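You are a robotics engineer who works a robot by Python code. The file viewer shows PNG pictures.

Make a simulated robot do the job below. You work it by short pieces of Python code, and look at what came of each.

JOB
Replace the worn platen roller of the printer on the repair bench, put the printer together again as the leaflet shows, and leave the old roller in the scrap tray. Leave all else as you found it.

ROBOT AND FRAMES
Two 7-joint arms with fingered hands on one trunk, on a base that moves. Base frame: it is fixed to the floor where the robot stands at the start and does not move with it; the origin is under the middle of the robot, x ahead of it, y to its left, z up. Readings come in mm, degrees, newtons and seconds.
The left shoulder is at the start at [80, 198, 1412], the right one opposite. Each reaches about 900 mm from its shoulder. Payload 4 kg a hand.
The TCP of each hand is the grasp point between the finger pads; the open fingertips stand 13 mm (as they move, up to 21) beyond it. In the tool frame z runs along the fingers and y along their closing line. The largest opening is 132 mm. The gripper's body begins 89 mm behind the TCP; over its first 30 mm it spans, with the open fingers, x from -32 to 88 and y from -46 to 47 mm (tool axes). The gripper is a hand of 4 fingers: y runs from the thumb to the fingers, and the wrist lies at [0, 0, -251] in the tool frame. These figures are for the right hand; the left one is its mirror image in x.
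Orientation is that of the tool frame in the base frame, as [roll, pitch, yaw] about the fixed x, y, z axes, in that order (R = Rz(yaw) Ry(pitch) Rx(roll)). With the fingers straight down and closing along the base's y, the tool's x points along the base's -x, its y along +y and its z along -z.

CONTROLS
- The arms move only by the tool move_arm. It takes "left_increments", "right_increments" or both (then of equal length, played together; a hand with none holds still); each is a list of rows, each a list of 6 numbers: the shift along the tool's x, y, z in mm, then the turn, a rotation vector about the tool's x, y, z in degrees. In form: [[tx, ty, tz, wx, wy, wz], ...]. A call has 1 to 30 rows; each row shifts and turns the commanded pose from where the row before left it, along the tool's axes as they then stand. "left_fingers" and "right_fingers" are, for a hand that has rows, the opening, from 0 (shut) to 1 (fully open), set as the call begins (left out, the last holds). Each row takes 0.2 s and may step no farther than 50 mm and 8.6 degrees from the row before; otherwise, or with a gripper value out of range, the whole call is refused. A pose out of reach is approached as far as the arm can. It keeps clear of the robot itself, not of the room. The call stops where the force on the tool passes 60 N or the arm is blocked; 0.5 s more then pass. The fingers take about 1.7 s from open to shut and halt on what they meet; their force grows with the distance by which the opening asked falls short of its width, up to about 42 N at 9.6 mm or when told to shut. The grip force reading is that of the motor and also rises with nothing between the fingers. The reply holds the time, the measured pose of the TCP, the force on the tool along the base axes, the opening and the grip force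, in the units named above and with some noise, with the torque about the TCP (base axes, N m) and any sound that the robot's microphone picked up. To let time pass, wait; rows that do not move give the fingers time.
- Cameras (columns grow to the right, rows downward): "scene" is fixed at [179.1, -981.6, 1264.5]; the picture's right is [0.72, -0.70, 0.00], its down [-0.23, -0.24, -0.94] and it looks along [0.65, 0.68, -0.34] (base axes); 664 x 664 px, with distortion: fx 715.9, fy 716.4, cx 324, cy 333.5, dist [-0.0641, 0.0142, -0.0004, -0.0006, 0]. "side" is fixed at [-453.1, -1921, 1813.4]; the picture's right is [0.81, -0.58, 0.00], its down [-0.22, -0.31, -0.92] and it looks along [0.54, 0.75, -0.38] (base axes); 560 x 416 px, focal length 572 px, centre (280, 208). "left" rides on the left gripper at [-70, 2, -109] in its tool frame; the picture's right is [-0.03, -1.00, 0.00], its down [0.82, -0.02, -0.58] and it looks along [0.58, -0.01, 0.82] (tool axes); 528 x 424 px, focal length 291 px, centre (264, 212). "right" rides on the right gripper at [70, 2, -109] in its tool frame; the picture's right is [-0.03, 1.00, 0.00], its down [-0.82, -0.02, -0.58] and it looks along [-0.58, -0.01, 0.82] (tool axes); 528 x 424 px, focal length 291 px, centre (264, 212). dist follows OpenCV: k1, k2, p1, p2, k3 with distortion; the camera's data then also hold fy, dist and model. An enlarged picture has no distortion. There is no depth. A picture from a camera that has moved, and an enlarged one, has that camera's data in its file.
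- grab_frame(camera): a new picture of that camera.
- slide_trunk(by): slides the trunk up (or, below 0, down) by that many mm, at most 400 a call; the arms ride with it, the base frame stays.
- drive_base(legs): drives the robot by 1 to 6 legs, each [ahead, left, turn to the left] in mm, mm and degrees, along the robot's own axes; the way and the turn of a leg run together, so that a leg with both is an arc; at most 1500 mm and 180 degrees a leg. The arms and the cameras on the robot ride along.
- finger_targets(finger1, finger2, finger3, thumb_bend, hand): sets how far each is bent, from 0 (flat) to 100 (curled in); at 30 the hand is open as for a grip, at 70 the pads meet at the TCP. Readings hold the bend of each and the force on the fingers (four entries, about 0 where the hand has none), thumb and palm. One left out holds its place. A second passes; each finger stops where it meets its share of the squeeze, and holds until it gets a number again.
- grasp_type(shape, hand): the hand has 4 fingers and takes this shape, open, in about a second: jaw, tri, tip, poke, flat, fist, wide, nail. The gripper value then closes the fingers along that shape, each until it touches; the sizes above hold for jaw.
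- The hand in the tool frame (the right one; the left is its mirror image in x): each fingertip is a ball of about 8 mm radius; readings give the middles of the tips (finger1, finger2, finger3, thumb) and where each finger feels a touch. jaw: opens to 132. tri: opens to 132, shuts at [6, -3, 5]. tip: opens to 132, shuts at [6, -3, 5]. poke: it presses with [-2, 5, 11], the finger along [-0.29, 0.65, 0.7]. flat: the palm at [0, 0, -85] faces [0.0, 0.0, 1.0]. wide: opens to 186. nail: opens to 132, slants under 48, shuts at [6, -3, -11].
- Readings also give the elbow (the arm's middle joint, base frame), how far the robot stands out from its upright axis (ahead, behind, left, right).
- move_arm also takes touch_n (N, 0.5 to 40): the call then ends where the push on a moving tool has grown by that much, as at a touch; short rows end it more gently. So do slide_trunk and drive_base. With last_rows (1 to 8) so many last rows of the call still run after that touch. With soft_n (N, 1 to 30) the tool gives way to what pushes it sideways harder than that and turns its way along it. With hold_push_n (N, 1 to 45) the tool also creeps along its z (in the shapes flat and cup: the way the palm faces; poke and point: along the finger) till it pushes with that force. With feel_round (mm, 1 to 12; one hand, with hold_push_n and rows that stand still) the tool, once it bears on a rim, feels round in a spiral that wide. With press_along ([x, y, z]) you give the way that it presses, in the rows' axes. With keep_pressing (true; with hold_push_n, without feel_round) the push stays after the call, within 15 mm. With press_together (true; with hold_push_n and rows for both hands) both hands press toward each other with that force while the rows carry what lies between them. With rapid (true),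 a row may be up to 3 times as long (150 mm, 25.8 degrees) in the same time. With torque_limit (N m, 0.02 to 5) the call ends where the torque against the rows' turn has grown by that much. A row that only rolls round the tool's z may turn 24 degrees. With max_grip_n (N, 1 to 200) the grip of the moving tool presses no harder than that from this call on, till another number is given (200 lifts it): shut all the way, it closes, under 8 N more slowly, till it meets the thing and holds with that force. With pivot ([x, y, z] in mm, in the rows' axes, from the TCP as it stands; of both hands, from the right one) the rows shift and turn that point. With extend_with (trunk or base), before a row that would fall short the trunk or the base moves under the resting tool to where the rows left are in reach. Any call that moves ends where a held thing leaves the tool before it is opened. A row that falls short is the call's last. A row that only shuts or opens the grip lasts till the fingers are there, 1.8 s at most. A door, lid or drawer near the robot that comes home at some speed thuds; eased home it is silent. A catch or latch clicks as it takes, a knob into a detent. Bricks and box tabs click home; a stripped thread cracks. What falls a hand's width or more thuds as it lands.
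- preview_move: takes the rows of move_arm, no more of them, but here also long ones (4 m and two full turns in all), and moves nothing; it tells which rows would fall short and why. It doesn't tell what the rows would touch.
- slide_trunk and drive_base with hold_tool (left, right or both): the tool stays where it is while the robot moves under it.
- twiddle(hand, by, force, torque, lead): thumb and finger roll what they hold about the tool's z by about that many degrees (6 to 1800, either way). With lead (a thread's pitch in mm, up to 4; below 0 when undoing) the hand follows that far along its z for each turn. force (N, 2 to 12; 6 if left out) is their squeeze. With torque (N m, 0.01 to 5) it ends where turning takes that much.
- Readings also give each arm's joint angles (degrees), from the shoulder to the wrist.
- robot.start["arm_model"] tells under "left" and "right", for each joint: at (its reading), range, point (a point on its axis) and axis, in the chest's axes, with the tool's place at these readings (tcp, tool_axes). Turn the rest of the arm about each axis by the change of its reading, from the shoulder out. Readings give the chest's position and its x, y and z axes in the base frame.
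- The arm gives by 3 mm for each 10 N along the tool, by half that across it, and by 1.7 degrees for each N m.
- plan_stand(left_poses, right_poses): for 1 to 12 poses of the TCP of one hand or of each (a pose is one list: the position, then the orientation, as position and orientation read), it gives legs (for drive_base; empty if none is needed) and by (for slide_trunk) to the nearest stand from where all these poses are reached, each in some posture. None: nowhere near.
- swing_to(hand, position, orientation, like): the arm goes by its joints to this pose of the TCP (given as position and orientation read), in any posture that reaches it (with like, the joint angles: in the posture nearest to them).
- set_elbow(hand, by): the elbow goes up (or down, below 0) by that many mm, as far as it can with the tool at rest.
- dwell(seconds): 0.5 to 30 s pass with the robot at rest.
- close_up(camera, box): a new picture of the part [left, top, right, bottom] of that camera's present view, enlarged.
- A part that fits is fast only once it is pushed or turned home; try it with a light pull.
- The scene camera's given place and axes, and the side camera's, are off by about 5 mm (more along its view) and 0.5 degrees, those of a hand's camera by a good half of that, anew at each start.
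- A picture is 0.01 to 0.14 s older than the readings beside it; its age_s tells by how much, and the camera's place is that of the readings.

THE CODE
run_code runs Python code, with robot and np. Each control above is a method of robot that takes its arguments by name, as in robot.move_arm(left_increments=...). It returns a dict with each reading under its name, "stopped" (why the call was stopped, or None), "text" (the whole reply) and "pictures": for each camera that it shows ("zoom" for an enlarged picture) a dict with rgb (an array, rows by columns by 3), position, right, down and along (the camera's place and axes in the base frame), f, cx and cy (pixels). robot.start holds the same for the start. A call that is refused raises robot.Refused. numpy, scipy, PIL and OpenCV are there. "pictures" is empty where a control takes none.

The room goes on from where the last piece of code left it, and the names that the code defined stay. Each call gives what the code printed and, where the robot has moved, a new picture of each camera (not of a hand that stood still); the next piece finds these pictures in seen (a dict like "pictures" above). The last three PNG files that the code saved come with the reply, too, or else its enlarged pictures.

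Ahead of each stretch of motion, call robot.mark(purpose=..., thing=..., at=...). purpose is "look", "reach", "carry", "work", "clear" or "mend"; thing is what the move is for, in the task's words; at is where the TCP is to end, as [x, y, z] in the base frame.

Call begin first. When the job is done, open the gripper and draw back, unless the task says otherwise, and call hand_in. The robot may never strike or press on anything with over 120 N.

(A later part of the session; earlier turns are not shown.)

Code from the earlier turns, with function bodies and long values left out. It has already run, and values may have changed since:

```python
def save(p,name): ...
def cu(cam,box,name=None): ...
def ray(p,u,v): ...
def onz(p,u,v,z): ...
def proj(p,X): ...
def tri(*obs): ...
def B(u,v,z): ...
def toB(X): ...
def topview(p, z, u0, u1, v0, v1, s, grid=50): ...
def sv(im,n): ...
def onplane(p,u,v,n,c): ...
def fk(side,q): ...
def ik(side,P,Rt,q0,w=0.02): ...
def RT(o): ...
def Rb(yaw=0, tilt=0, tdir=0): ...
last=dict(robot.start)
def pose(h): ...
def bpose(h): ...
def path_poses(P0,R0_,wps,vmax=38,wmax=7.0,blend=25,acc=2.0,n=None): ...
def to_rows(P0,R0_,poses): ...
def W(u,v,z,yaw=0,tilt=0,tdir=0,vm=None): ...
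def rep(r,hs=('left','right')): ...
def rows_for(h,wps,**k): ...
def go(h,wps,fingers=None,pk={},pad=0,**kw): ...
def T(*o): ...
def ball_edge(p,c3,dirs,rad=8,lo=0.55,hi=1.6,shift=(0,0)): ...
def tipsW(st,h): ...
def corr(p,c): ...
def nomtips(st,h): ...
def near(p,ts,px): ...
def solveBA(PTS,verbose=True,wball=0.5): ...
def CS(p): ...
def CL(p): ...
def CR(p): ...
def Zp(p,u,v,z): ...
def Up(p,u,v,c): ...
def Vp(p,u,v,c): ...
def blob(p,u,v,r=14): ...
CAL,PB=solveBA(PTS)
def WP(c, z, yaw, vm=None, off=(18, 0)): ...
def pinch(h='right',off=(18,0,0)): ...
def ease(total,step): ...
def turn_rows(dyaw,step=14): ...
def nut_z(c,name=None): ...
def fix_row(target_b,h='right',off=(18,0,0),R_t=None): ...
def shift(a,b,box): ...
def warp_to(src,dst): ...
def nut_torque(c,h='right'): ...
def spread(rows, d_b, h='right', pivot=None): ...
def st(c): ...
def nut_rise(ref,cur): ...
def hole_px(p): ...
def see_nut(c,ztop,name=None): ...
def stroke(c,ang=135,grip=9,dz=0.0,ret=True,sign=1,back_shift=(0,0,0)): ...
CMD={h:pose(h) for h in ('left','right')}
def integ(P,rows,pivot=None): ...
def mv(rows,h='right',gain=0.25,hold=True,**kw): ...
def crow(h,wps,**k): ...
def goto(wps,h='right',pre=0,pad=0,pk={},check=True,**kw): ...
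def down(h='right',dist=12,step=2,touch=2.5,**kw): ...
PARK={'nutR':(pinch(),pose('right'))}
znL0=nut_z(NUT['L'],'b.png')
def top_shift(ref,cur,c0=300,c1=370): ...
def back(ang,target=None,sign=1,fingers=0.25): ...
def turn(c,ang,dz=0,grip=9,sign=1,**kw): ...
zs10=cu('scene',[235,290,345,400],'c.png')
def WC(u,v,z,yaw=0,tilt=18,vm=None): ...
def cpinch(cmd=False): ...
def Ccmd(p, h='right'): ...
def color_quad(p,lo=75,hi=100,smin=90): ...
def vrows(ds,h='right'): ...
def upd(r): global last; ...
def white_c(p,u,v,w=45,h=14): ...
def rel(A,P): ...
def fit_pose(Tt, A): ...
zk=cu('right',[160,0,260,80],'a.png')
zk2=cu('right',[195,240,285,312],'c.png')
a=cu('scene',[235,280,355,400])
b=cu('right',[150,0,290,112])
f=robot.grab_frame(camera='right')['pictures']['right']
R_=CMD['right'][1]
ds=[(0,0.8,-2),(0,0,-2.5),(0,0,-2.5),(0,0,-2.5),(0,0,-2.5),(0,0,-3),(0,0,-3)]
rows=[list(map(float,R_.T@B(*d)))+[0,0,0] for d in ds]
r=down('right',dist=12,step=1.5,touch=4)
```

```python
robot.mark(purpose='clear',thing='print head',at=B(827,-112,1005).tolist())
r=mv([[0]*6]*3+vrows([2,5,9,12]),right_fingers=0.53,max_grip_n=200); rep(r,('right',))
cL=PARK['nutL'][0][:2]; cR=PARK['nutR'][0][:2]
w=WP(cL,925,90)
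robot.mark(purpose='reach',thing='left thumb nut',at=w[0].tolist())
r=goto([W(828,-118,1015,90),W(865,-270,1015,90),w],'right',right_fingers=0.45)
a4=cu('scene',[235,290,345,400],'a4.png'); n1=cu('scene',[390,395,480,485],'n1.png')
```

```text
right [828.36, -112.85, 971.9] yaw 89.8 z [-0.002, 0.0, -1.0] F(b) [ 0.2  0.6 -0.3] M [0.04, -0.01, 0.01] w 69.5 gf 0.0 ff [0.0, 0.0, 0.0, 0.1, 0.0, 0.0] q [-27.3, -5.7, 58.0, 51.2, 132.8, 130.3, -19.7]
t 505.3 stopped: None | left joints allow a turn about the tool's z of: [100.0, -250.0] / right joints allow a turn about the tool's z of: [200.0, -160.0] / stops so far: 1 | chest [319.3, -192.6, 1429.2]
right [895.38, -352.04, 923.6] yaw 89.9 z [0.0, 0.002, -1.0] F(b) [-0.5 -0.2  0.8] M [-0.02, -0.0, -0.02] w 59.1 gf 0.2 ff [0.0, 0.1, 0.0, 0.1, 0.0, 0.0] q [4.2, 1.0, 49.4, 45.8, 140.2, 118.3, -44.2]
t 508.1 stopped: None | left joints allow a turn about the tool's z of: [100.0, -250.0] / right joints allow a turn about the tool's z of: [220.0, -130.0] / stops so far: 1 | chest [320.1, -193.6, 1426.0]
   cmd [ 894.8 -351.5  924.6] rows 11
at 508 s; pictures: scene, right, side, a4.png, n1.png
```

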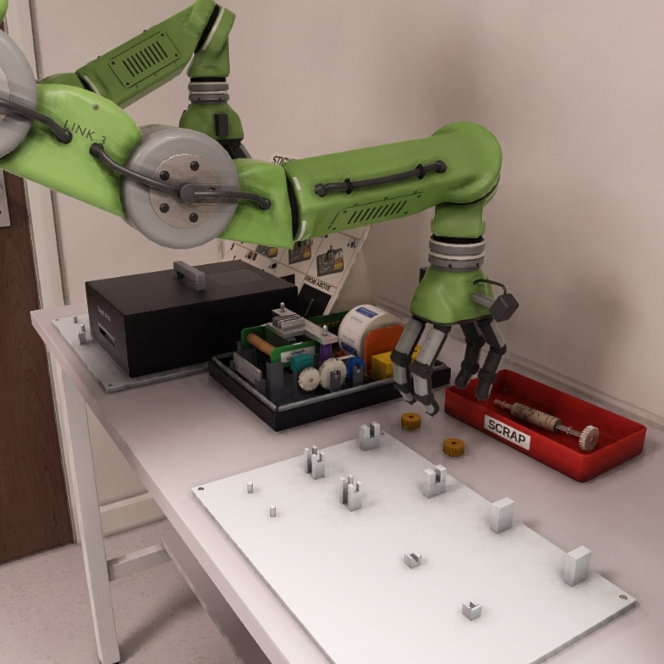

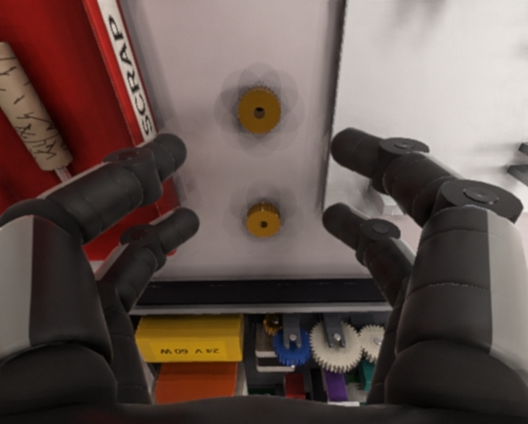

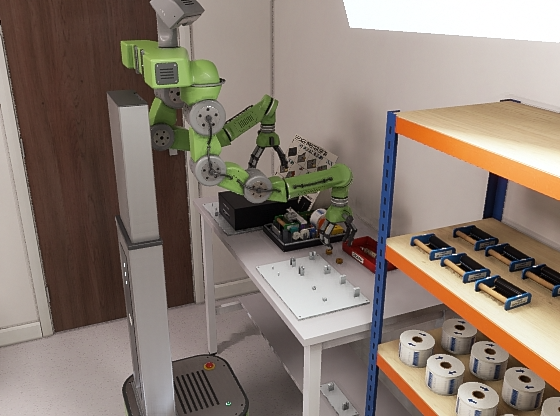

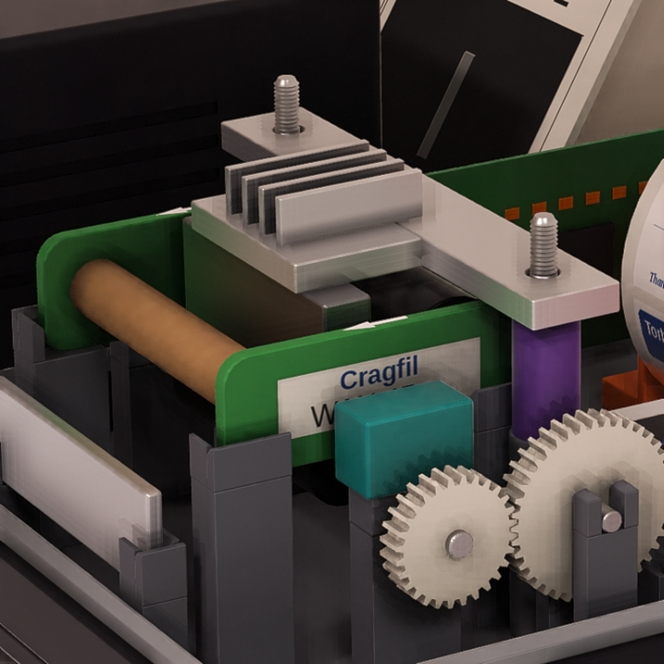

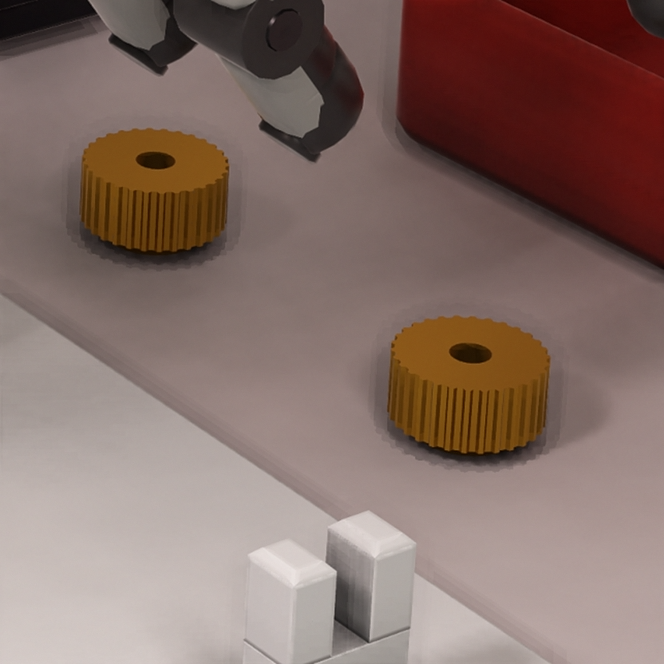

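```python
print('scene L',Zp(CS(n1),470,353,864),'R',Zp(CS(n1),156,160,864))
print(see_nut(cL,864,'nl.png')); print(see_nut(cR,864,'nr.png'))
print(pinch(), toB(CMD['right'][0]))
print(last['right_fingertips'])
```

```text
scene L [ 895.5 -370.7  864. ] R [ 895.7 -290.3  864. ]
(None, None)
(array([ 895.8, -289.9]), array([25.4, 42. ]))
[ 895.4 -370.   923.6] [ 894.8 -351.5  924.6]
[[17.8, 36.3, 5.4], [-18.5, 37.5, 5.1], [-18.1, -38.3, 4.8], [17.9, -37.2, 5.4]]
at 508 s; pictures: nl.png, nr.png
```

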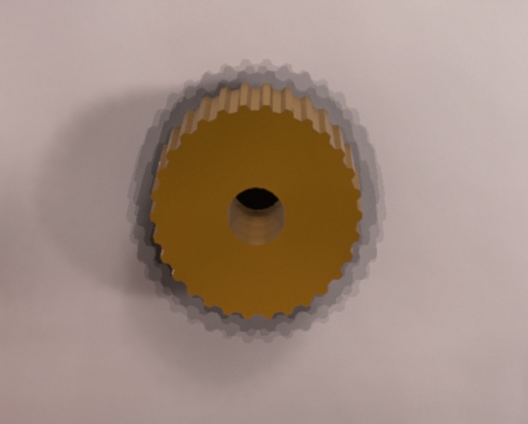

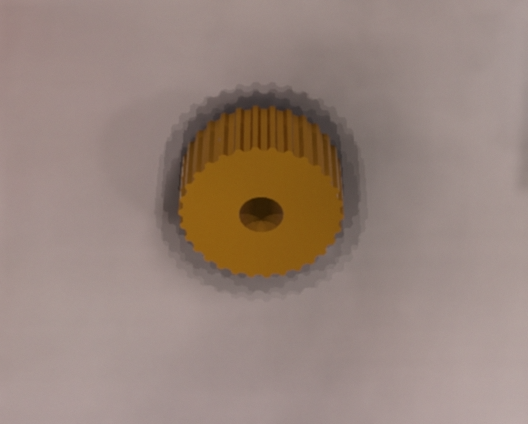

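```python
f=robot.grab_frame(camera='right')['pictures']['right']
px=proj(CR(f),B(cL[0],cL[1],864)); z=cu('right',[px[0]-55,px[1]-44,px[0]+55,px[1]+44])
c1=Zp(Ccmd(z),256,216,864); print(c1, Zp(CR(z),256,216,864))
cLn=np.array([895.0,-369.9])
w=WP(cLn,865.8,90,vm=60)
robot.mark(purpose='reach',thing='left thumb nut',at=w[0].tolist())
r=goto([WP(cLn,885,90),w],'right',right_fingers=0.3); print(pinch())
save(robot.grab_frame(camera='right')['pictures']['right'],'f.png'); n2=cu('scene',[410,395,500,485],'n2.png')
```

```text
[ 895.3 -368.3  864. ] [ 895.8 -369.1  864. ]
right [895.43, -353.67, 865.0] yaw 89.9 z [0.0, 0.002, -1.0] F(b) [-0.2 -0.6  1.2] M [-0.01, -0.03, 0.01] w 35.3 gf 0.0 ff [0.1, 0.0, 0.0, 0.0, 0.1, 0.0] q [4.4, 5.2, 39.0, 44.8, 145.6, 107.9, -38.9]
t 509.3 stopped: None | left joints allow a turn about the tool's z of: [100.0, -250.0] / right joints allow a turn about the tool's z of: [210.0, -140.0] / stops so far: 1 | chest [320.6, -193.2, 1420.5]
   cmd [ 895.1 -352.3  865.6] rows 4
[ 895.4 -371.7  865. ]
at 509 s; pictures: scene, right, side, f.png, n2.png
```

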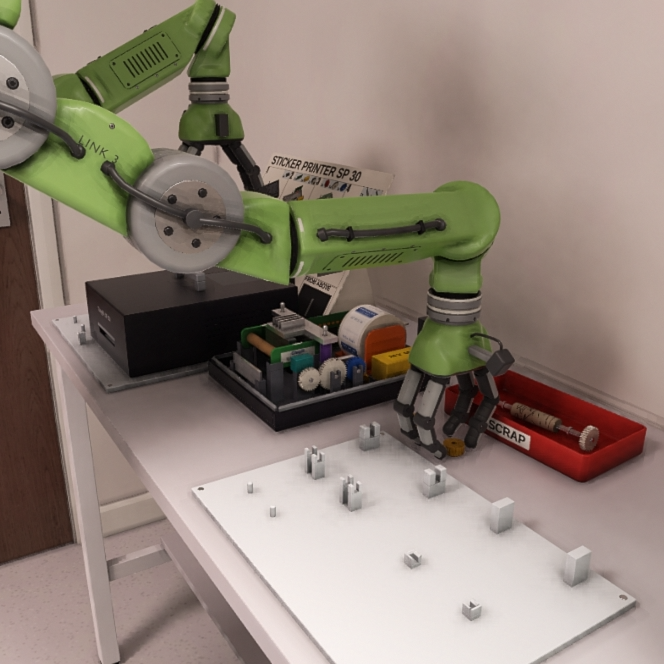

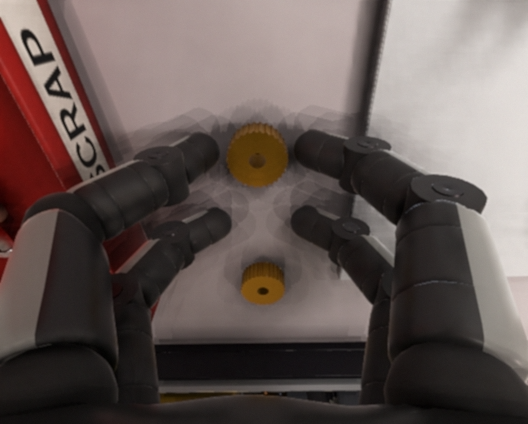

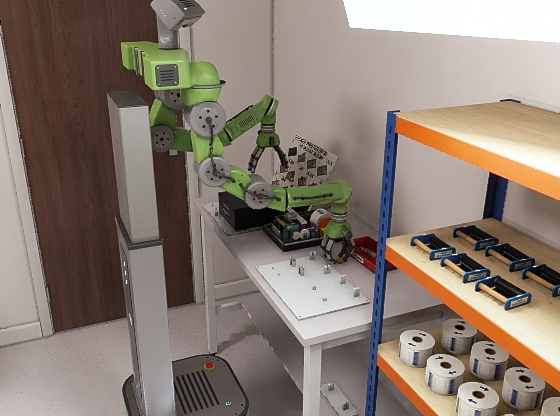

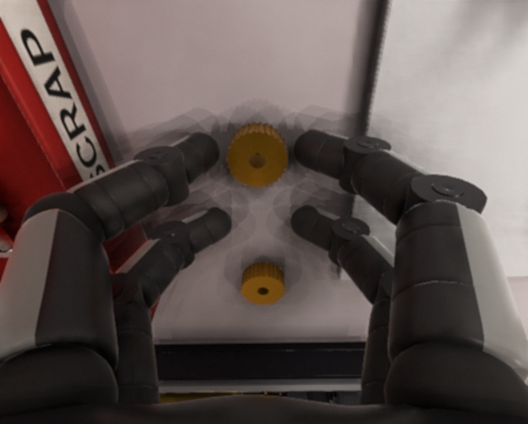

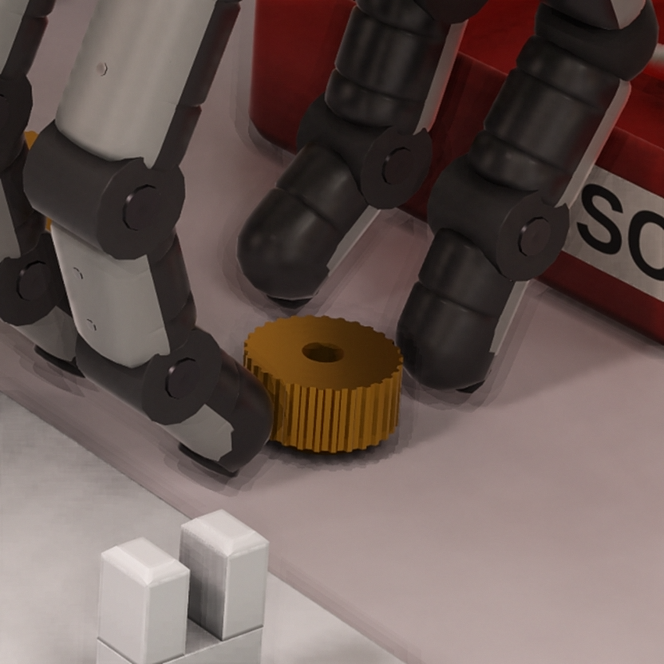

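```python
z=cu('right',[203,110,313,198],'z.png')
def nut_tool(z,px,ztool=None,zb=None):
    p,R_=pose('right'); q=CR(z)
    if zb is None: zb=toB(p+R_@np.array([18,0,ztool]))[2]
    X=Zp(q,px[0],px[1],zb); return np.round(R_.T@(B(*X)-p),1),X
e=hole_px(z); print(e)
print(last['right_fingertips'])
```

```text
None
[[17.8, 21.9, 3.9], [-18.0, 22.2, 4.6], [-17.8, -22.0, 3.6], [18.0, -24.1, 4.2]]
at 509 s; pictures: z.png
```

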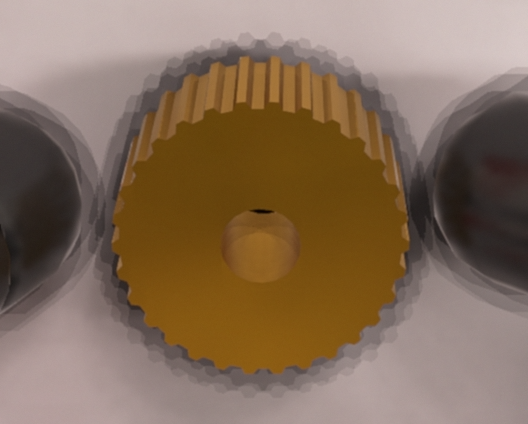

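```python
print(nut_tool(z,(260,245),zb=864))
# size check for depth
print(np.linalg.norm(Zp(CR(z),112,240,864)-Zp(CR(z),410,236,864)))
```

```text
(array([16.1,  1. ,  1. ]), array([ 894.4, -369.8,  864. ]))
24.88018214809861
at 509 s; pictures: none, as the robot has not moved
```

```python
r=mv([[-1.8,0.2,0,0,0,0]],right_fingers=0.26)
r=mv([[0]*6]*4,right_fingers=0.0,max_grip_n=9); rep(r,('right',)); print(last['right_fingertips'])
z=cu('right',[203,110,313,198],'z.png')
```

```text
right [895.45, -350.49, 864.5] yaw 90.0 z [0.002, 0.002, -1.0] F(b) [-0.5 -0.6  0.3] M [0.01, -0.02, -0.02] w 15.1 gf 8.9 ff [3.6, 0.2, 0.1, 0.0, 3.5, 0.1] q [4.2, 5.1, 39.0, 44.9, 145.6, 107.9, -38.6]
t 511.7 stopped: None | left joints allow a turn about the tool's z of: [100.0, -250.0] / right joints allow a turn about the tool's z of: [210.0, -140.0] / stops so far: 1 | chest [320.4, -193.2, 1420.5]
[[18.3, 17.9, 5.3], [-18.0, 6.9, 5.4], [-18.5, -5.9, 5.0], [17.5, -19.0, 4.7]]
at 512 s; pictures: scene, right, side, z.png
```

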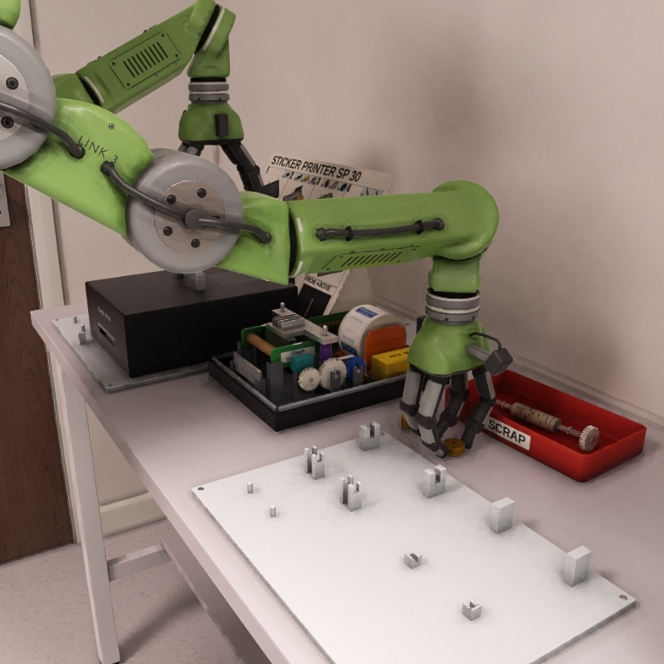

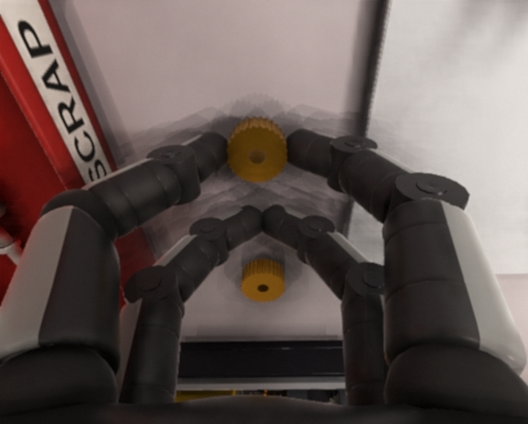

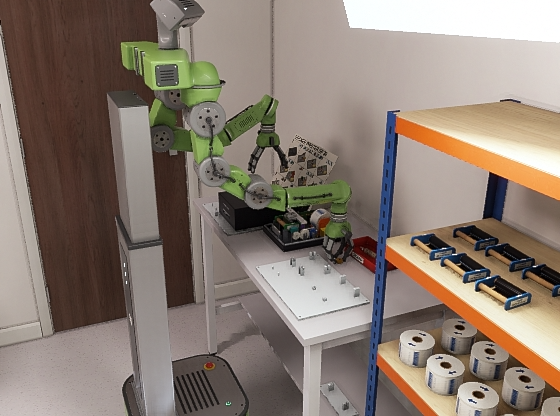

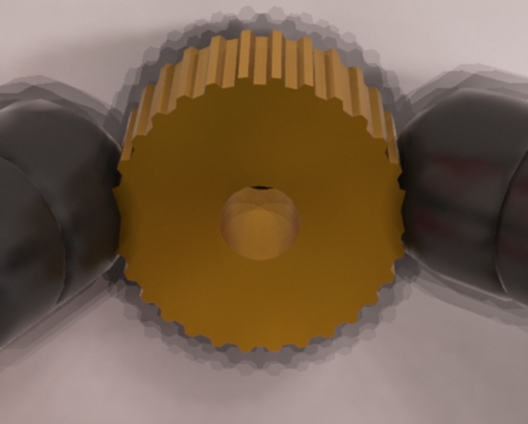

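```python
print(nut_tool(z,(259,222),zb=864))
sL=np.array([841.6,-56.3])
w=WP(sL,982,175,vm=90)
robot.mark(purpose='carry',thing='left thumb nut',at=WP(sL,965,175)[0].tolist())
r=goto([WP(cLn,900,90,vm=120),WP((880,-300),1010,105),WP((848,-100),1015,160),WP(sL,1000,175),w],'right'); print(pinch())
z=cu('right',[203,110,313,198],'z.png'); sL1=nut_z(sL,'s1.png')
```

```text
(array([19.7,  1.4,  0.5]), array([ 894. , -370.2,  864. ]))
right [822.66, -54.82, 982.5] yaw 175.0 z [-0.002, 0.0, -1.0] F(b) [-0.7 -0.1 -0.5] M [0.01, 0.0, 0.02] w 14.2 gf 9.3 ff [7.8, 0.1, 0.0, 0.0, 7.8, 0.0] q [-34.0, -0.4, 62.9, 40.4, 133.7, 129.0, -97.4]
t 515.3 stopped: None | left joints allow a turn about the tool's z of: [100.0, -250.0] / right joints allow a turn about the tool's z of: [290.0, -80.0] / stops so far: 1 | chest [320.4, -194.2, 1417.0]
   cmd [823.4 -54.8 982.1] rows 16
[840.6 -56.4 982.5]
at 515 s; pictures: scene, right, side, z.png, s1.png
```

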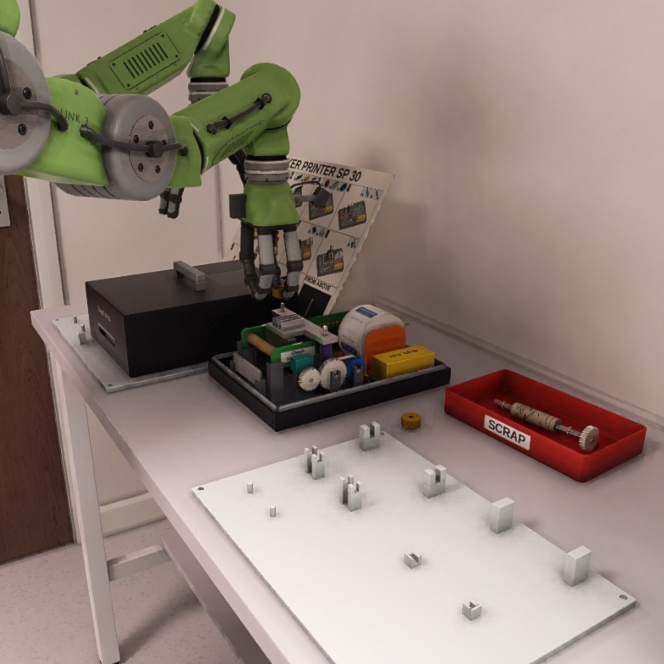

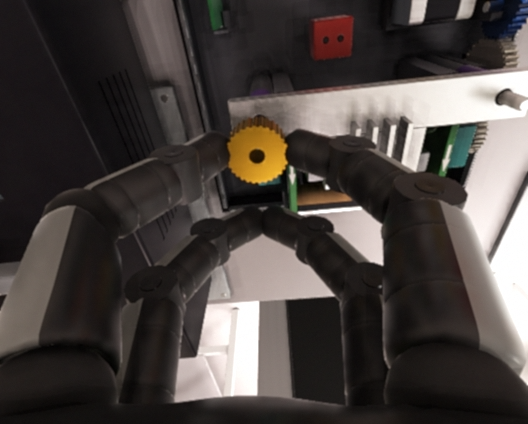

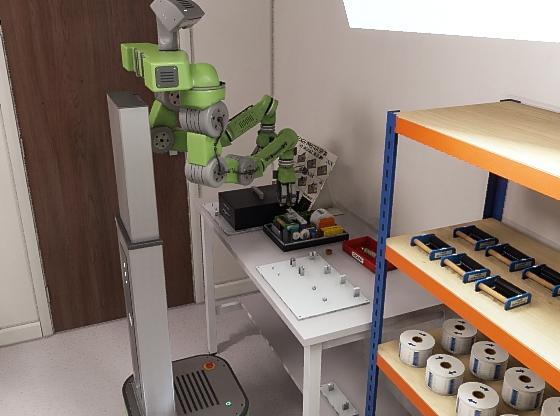

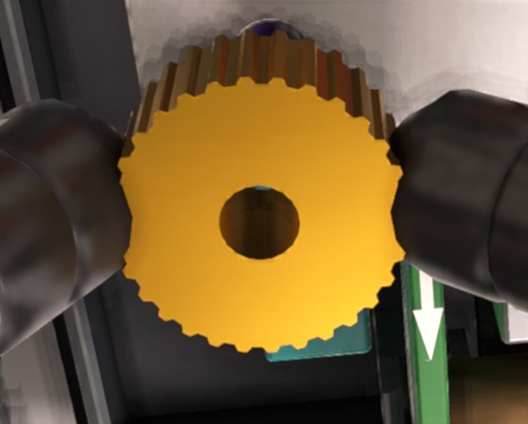

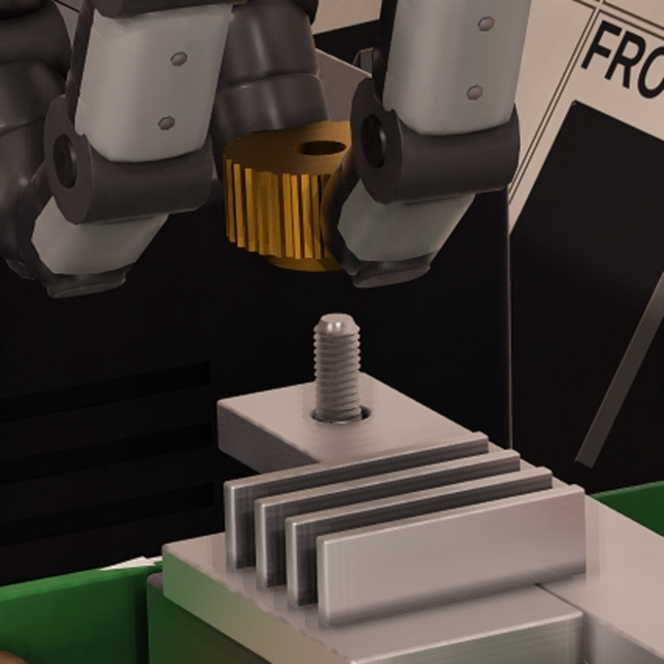

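```python
print('stud scene',Zp(CS(sL1),337,319,960),'barhole',Zp(CS(sL1),340,414,946))
for zz in (981,981.5,982,982.5): print(zz,'nut scene',Zp(CS(sL1),322,148,zz))
print('nut hand',Zp(CR(z),259,222,982.0), 'cmd',Zp(Ccmd(z),259,222,981.6))
print('tri',T((CS(sL1),322,148),(CR(z),259,222)))
z2=cu('right',[215,80,305,152],'z2.png'); z3=cu('right',[458,70,528,126],'z3.png')
```

```text
stud scene [841.7 -56.5 960. ] barhole [843.4 -53.6 946. ]
981 nut scene [843.7 -49.8 981. ]
981.5 nut scene [842.8 -51.4 981.5]
982 nut scene [842.  -52.9 982. ]
982.5 nut scene [841.2 -54.4 982.5]
nut hand [838.3 -56.1 982. ] cmd [839.1 -56.1 981.6]
tri (array([839.5, -56.5, 983.5]), [0.5, 0.5])
at 515 s; pictures: z2.png, z3.png
```

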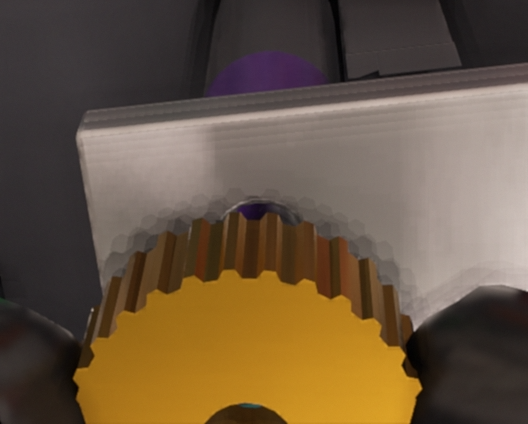

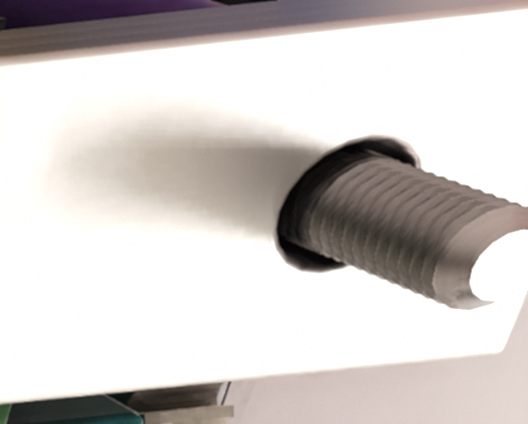

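```python
print('bar hole far rim',Zp(CR(z2),260,198,946),'spacer top edge',Zp(CR(z2),268,53,915))
print('nut',Zp(CR(z),259,222,982.0),Zp(CR(z),259,222,981.5),Zp(CR(z),259,222,983))
print('stud R',Zp(CR(z3),515,270,960),'bar hole R',Zp(CR(z3),347,204,946))
print('bar back edge',Zp(CR(z2),100,128,946),Zp(CR(z2),500,90,946))
print(z['position'],z2['position'],pose('right')[0]+pose('right')[1]@np.array([70,2,-109]))
print(CAL)
```

```text
bar hole far rim [843.9 -57.2 946. ] spacer top edge [848.2 -58.1 915. ]
nut [838.3 -56.1 982. ] [838.1 -56.1 981.5] [838.8 -56.2 983. ]
stud R [ 839.  -172.7  960. ] bar hole R [ 839.2 -172.5  946. ]
bar back edge [850.9 -45.  946. ] [850.4 -77.3 946. ]
[ 855.9 -252.5 1091.6] [ 855.9 -252.5 1091.6] [ 858.1 -253.1 1091.4]
{'scene': array([-4.4,  1.6, -2. , -0.1, -0.1,  0. ]), 'side': array([ 1.3, -2.1, -3.4,  0.2, -0. , -0.2]), 'left': array([ 3.7,  1. , -2.2,  0.1, -0.2,  0.4]), 'right': array([ 1.9,  0.8,  3.9, -0.3, -0. , -0. ])}
at 515 s; pictures: none, as the robot has not moved
```

```python
R_=CMD['right'][1]
ds=[(1.5,-0.4,-3),(0,0,-3),(0,0,-2),(0,0,-2),(0,0,-2),(0,0,-2),(0,0,-2),(0,0,-1.5),(0,0,-1.5),(0,0,-1.5)]
rows=[list(map(float,R_.T@B(*d)))+[0,0,0] for d in ds]
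r=mv(rows,touch_n=2.5,hold=False); rep(r,('right',)); print(pinch(),toB(CMD['right'][0]))
z=cu('right',[203,110,313,198],'z.png'); s2=nut_z(sL,'s2.png')
```

```text
right [823.17, -56.66, 964.7] yaw 174.9 z [-0.002, 0.002, -1.0] F(b) [ 1.7 -2.  -1.3] M [-0.01, -0.0, -0.03] w 14.3 gf 8.9 ff [8.4, 0.0, 0.1, 0.0, 7.1, 0.1] q [-33.9, 0.0, 59.8, 41.1, 135.8, 125.7, -95.3]
t 517.8 stopped: stopped in row 10 (right hand): the force on the tool changed by as much as was asked; the commanded pose now lies on the row's line, as far along as the tool got | right joints allow a turn about the tool's z of: [280.0, -80.0] / stops so far: 1 / stopped in row 10 (right hand): the force on the tool changed by as much as was asked; the commanded pose now lies on the row's line, as far along as the tool got | chest [320.6, -194.6, 1416.9]
[841.1 -58.3 964.7] [823.2 -56.7 964.7]
at 518 s; pictures: scene, right, side, z.png, s2.png
```

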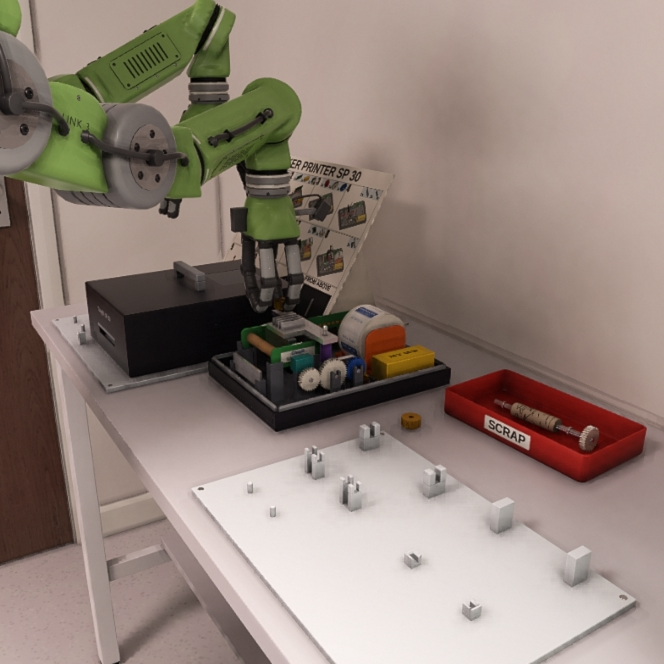

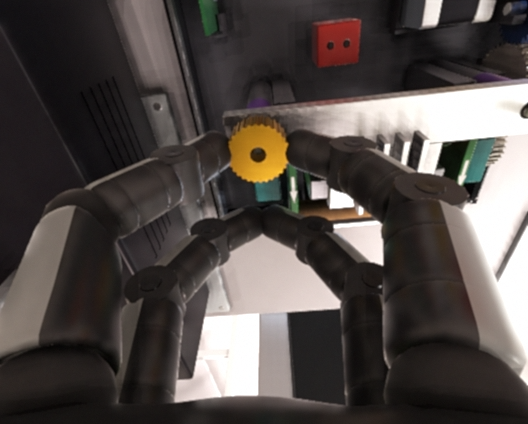

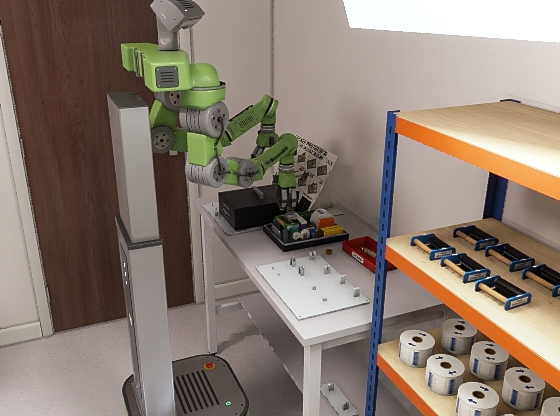

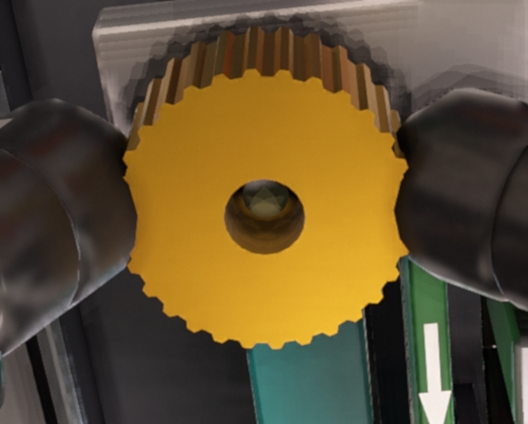

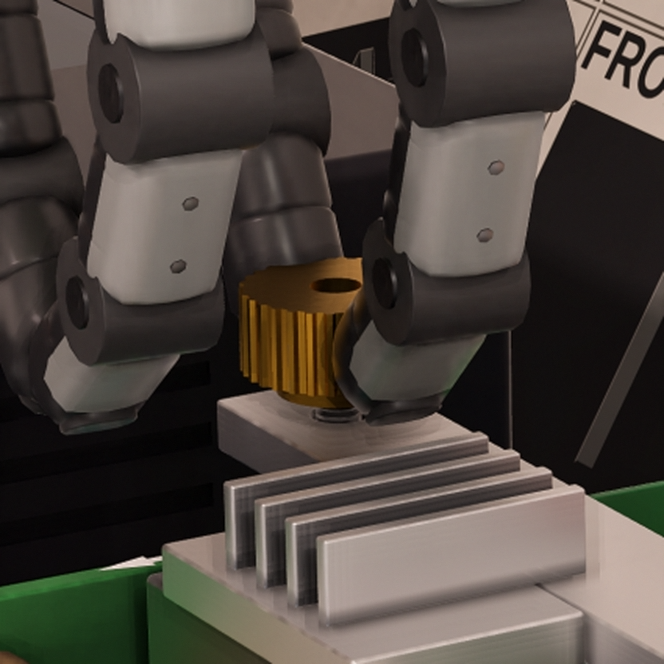

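```python
CAMR=dict(pos=np.array([70,2,-109.]),right=np.array([-0.03,1,0.]),down=np.array([-0.82,-0.02,-0.58]),along=np.array([-0.58,-0.01,0.82]))
def in_tool(z,px,zt):
    # position of a pixel in the tool frame at tool depth zt (uses only the camera's own data)
    pm,Rm=pose('right'); q=CR(z)
    ptool=np.array(z['position'])-Rm@CAMR['pos']
    d=np.array(q['along'])+(px[0]-q['cx'])/q['f']*np.array(q['right'])+(px[1]-q['cy'])/q['f']*np.array(q['down'])
    o=Rm.T@(np.array(q['position'])-ptool); d=Rm.T@d
    return np.round(o+d*(zt-o[2])/d[2],2)
print(in_tool(z,(264,216),0.3), np.linalg.norm(in_tool(z,(264,69),0.3)-in_tool(z,(262,349),0.3)))
print(last['right_fingertips'], [l for l in last['text'].split('\n') if 'touch' in l])
save(znL0,'ref.png')
```

```text
[18.6  0.3  0.3] 24.75144036212842
[[18.0, 16.1, 5.7], [-17.6, 5.8, 3.8], [-18.9, -5.2, 3.8], [19.4, -17.9, 3.8]] ['right_touch: [[17.6, 12.1, 4.8], -, -, [18.0, -11.8, 4.5]]']
at 518 s; pictures: ref.png
```

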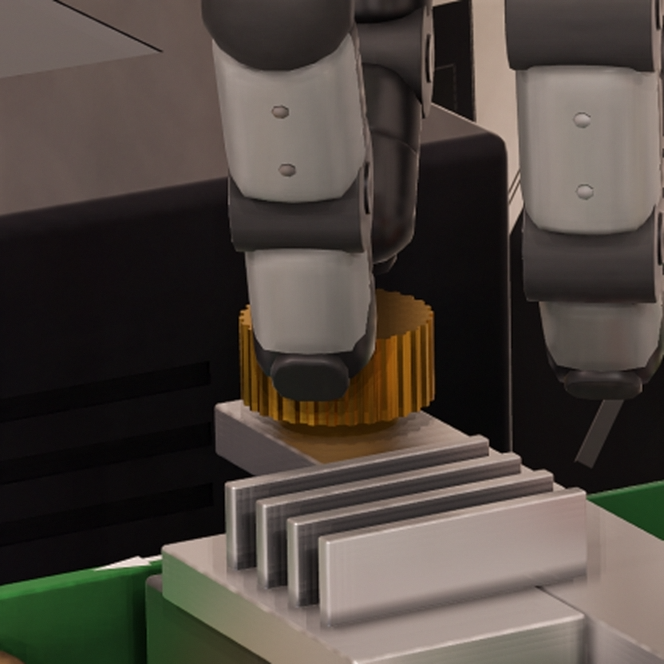

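```python
p,R_=CMD['right']; cur=toB(p+R_@np.array([18.6,0.3,0])); CMD['right']=(p+B(sL[0]-cur[0],sL[1]-cur[1],0),R_)
robot.mark(purpose='work',thing='left thumb nut',at=WP(sL,964,-35)[0].tolist())
R_=CMD['right'][1]; t=R_.T@B(0.3,-0.3,-0.8)
rows=[[float(t[0]),float(t[1]),float(t[2]),0,0,0]]+spread(turn_rows(-210,8.4),(0,0,-0.5))
r=mv(rows,pivot=[18.4,0.1,0]); st(sL)
s3=nut_z(sL,'s3.png'); print(top_shift(znL0,s3,392,420)/7.4); z=cu('right',[203,110,313,198],'z.png')
```

```text
yaw -34.8 pinch [841.1 -58.6 964.6] F [ 0.1  3.5 -1.9] Tq 0.052 ff [8.7, 0.1, 0.0, 0.0, 6.7, 0.1] w 14.7 tips [18.9, 17.3, 4.5] [17.9, -18.3, 3.7] None []
3.3297297297297295
at 524 s; pictures: scene, right, side, s3.png, z.png
```

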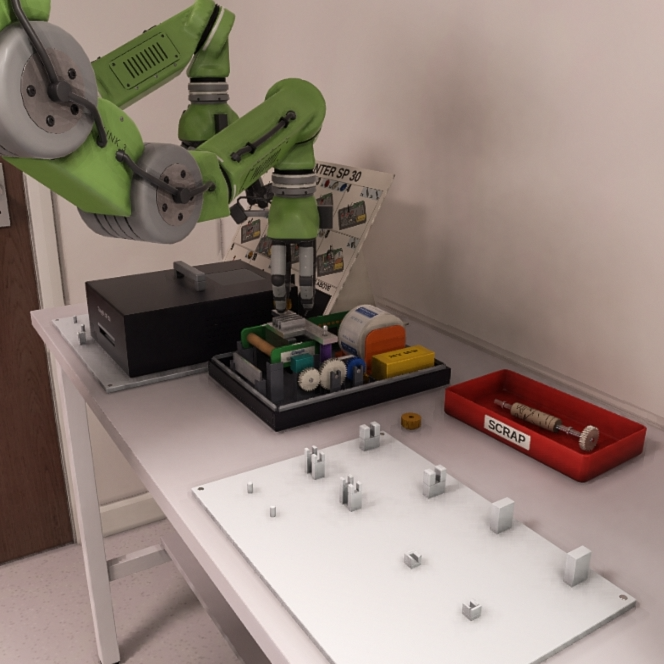

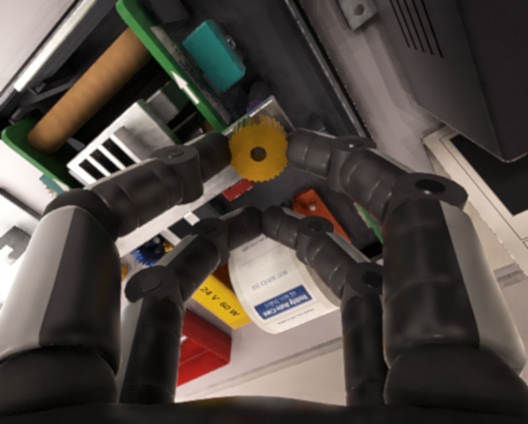

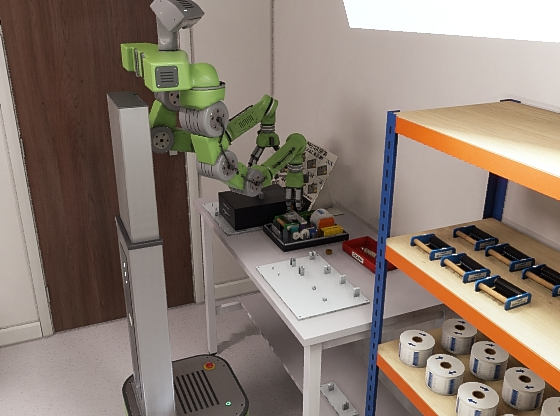

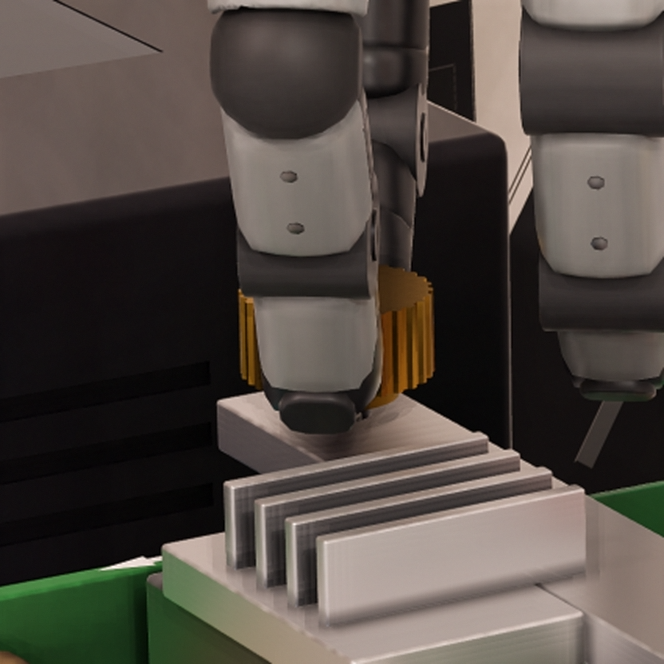

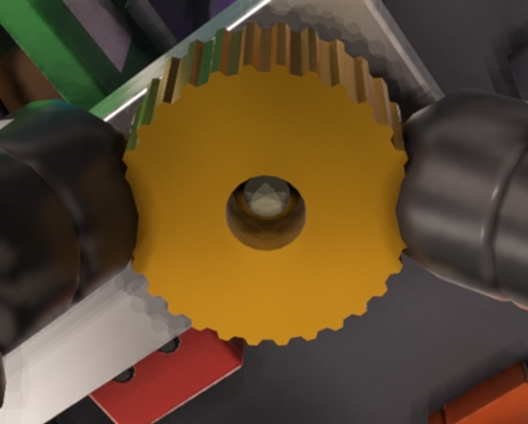

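```python
def stroke(c,ang,z,ref,cols,ppm,grip=9,dz=None,**kw):
    back(ang,target=[c[0],c[1],z],sign=-1)
    r=turn(c,ang,dz=-(0.8*ang/360) if dz is None else dz,grip=grip,sign=-1,**kw)
    s=nut_z(c,'s.png'); h=top_shift(ref,s,*cols)/ppm; print('   height',round(h,2)); return r,h
r,h=stroke(sL,210,963.5,znL0,(392,420),7.4)
z=cu('right',[203,110,313,198],'z.png')
```

```text
back 175.4 [840.3 -57.6 964.9] [ 0.  -0.5  0.3] sh [-0.4  0.4  0.1] None
yaw -35.0 pinch [841.1 -56.7 964.8] F [-3.1  1.4  0.2] Tq 0.027 ff [7.7, 0.0, 0.0, 0.0, 8.1, 0.0] w 13.1 tips [17.9, 18.2, 4.4] [18.2, -17.5, 4.1] None []
   height 2.81
at 534 s; pictures: scene, side, s.png, z.png
```

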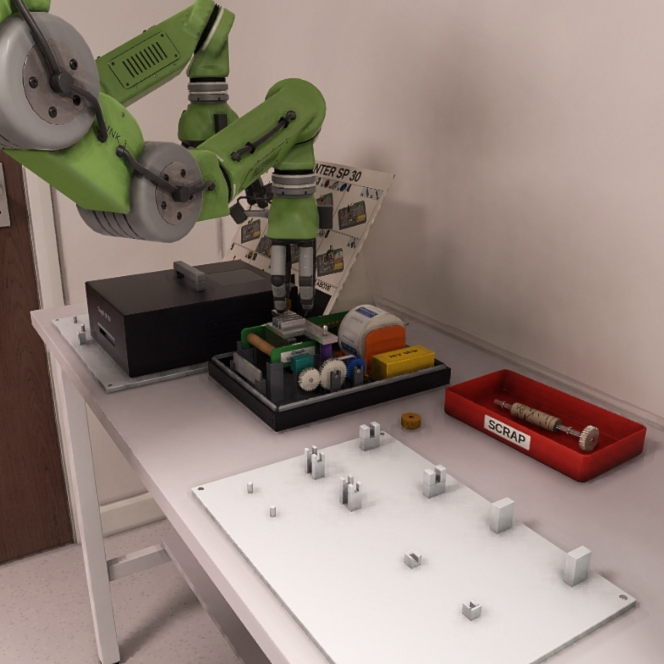

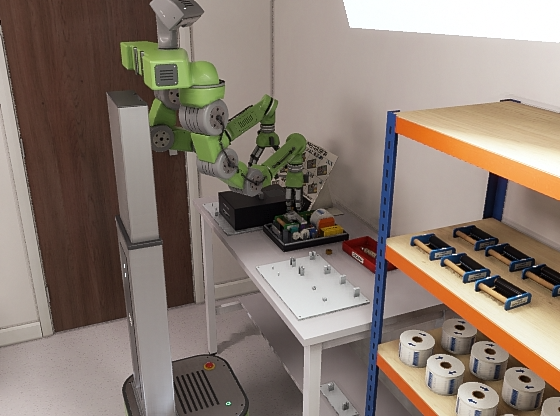

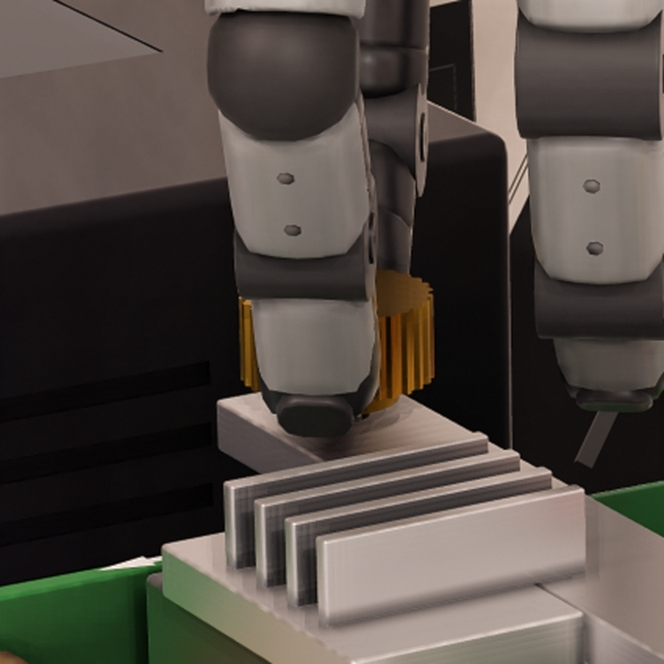

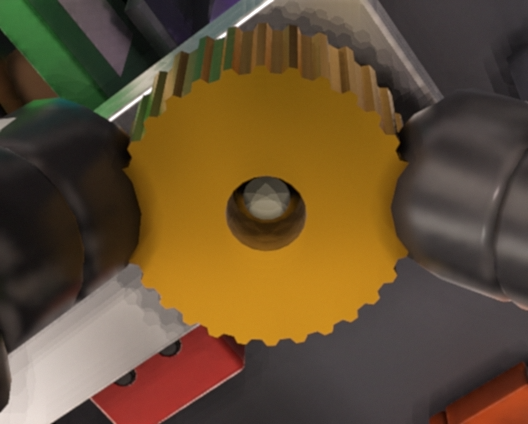

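```python
for zt in (963.1,962.7,962.3,962.0,961.9):
    r,h=stroke(sL,210,zt,znL0,(392,420),7.4)
    if r['stopped'] or np.linalg.norm(last['right_wrist_force'])>9 or h<0.75: break
z=cu('right',[203,110,313,198],'z.png')
```

```text
back 175.3 [842.8 -58.1 965. ] [0.1 0.9 0.3] sh [ 0.3  0.3 -0.3] None
yaw -34.9 pinch [842.  -55.9 963.5] F [-3.9  0.4  0.7] Tq 0.028 ff [7.7, 0.0, 0.1, 0.0, 9.2, 0.0] w 13.7 tips [18.0, 17.6, 5.1] [18.8, -18.5, 4.8] None []
   height 2.29
   back 175.3 [842.2 -56.1 963.9] [ 0.2 -0.1 -0.5] sh [-0.3  0.4 -0.4] None
yaw -34.8 pinch [842.6 -56.4 964. ] F [-2.3  0.  -0.4] Tq -0.023 ff [3.3, 0.0, 0.0, 0.0, 2.9, 0.1] w 14.4 tips [17.3, 18.3, 4.7] [17.7, -18.0, 4.2] None []
   height 1.8
   back 175.3 [841.5 -56.9 963.5] [-0.5  0.5 -0.1] sh [-0.4 -0.  -0.6] None
yaw -35.1 pinch [841.2 -57.1 966.7] F [-1.3  1.2  0. ] Tq 0.032 ff [7.9, 0.0, 0.0, 0.0, 7.6, 0.1] w 12.9 tips [19.0, 17.3, 5.1] [18.5, -17.6, 4.7] None []
   height 1.35
   back 175.3 [842.8 -59.5 963.7] [ 0.3 -0.1  0. ] sh [ 0.1  0.3 -1.3] None
yaw -35.0 pinch [842.1 -56.3 963.6] F [-2.7  4.4 -0.2] Tq 0.029 ff [9.4, 0.0, 0.0, 0.1, 7.2, 0.1] w 13.5 tips [17.8, 17.0, 5.6] [19.0, -18.2, 5.0] None []
   height 0.77
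   back 175.3 [842.8 -56.  963. ] [-0.8  0.2 -0.2] sh [-0.3  0.8 -0.1] None
yaw -34.7 pinch [841.  -57.4 962.2] F [-1.  -0.9 -0.4] Tq 0.075 ff [7.3, 0.1, 0.1, 0.0, 8.7, 0.0] w 12.1 tips [17.6, 18.4, 3.4] [17.8, -17.4, 4.7] None []
   height 0.27
at 594 s; pictures: scene, side, s.png, z.png
```

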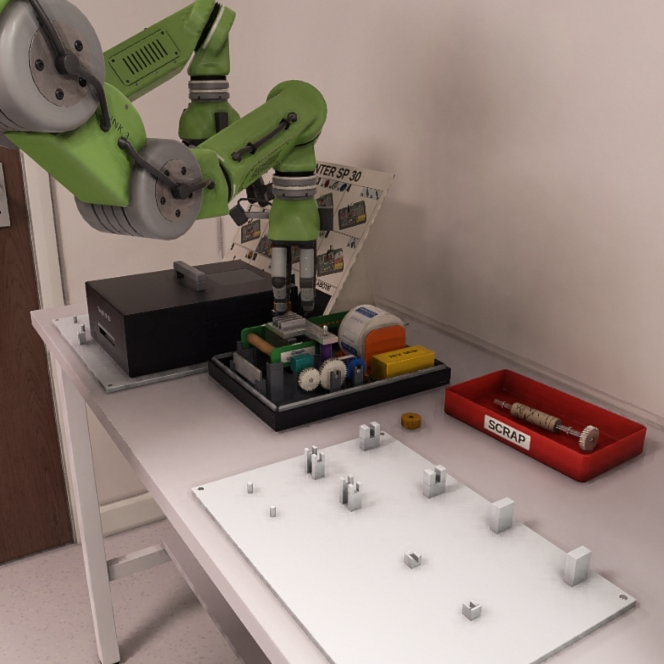

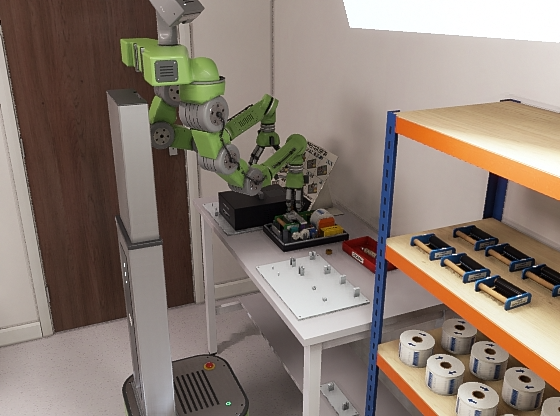

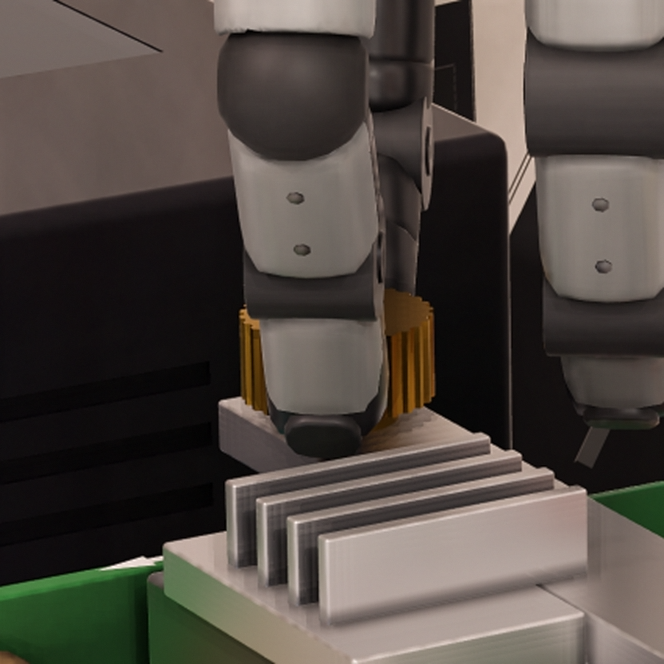

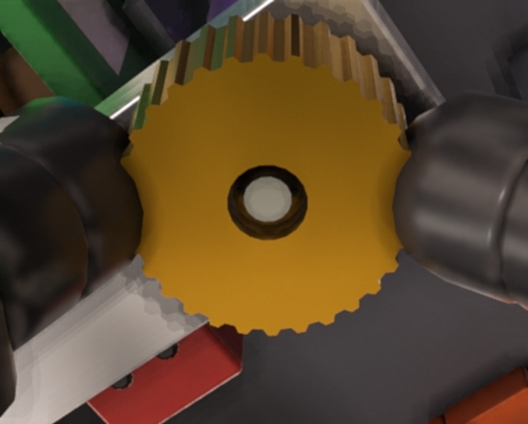

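```python
back(160,target=[sL[0],sL[1],961.9],sign=-1)
z=cu('right',[203,110,313,198],'z.png'); e=hole_px(z); print(e)
if e: print(in_tool(z,e[0],toB(CMD['right'][0])[2]+0.6-960.4))
print(last['right_fingertips'])
```

```text
back 125.3 [841.4 -56.2 964. ] [-0.1 -0.2  0. ] sh [-0.1  0.2  0.1] None
((272.47772216796875, 199.62266540527344), (74.2063980102539, 79.95555877685547), 94.32416534423828)
[19.   1.   2.6]
[[17.9, 25.2, 5.4], [-18.1, 24.8, 5.6], [-17.7, -24.5, 4.7], [18.9, -24.1, 5.9]]
at 598 s; pictures: scene, right, side, z.png
```

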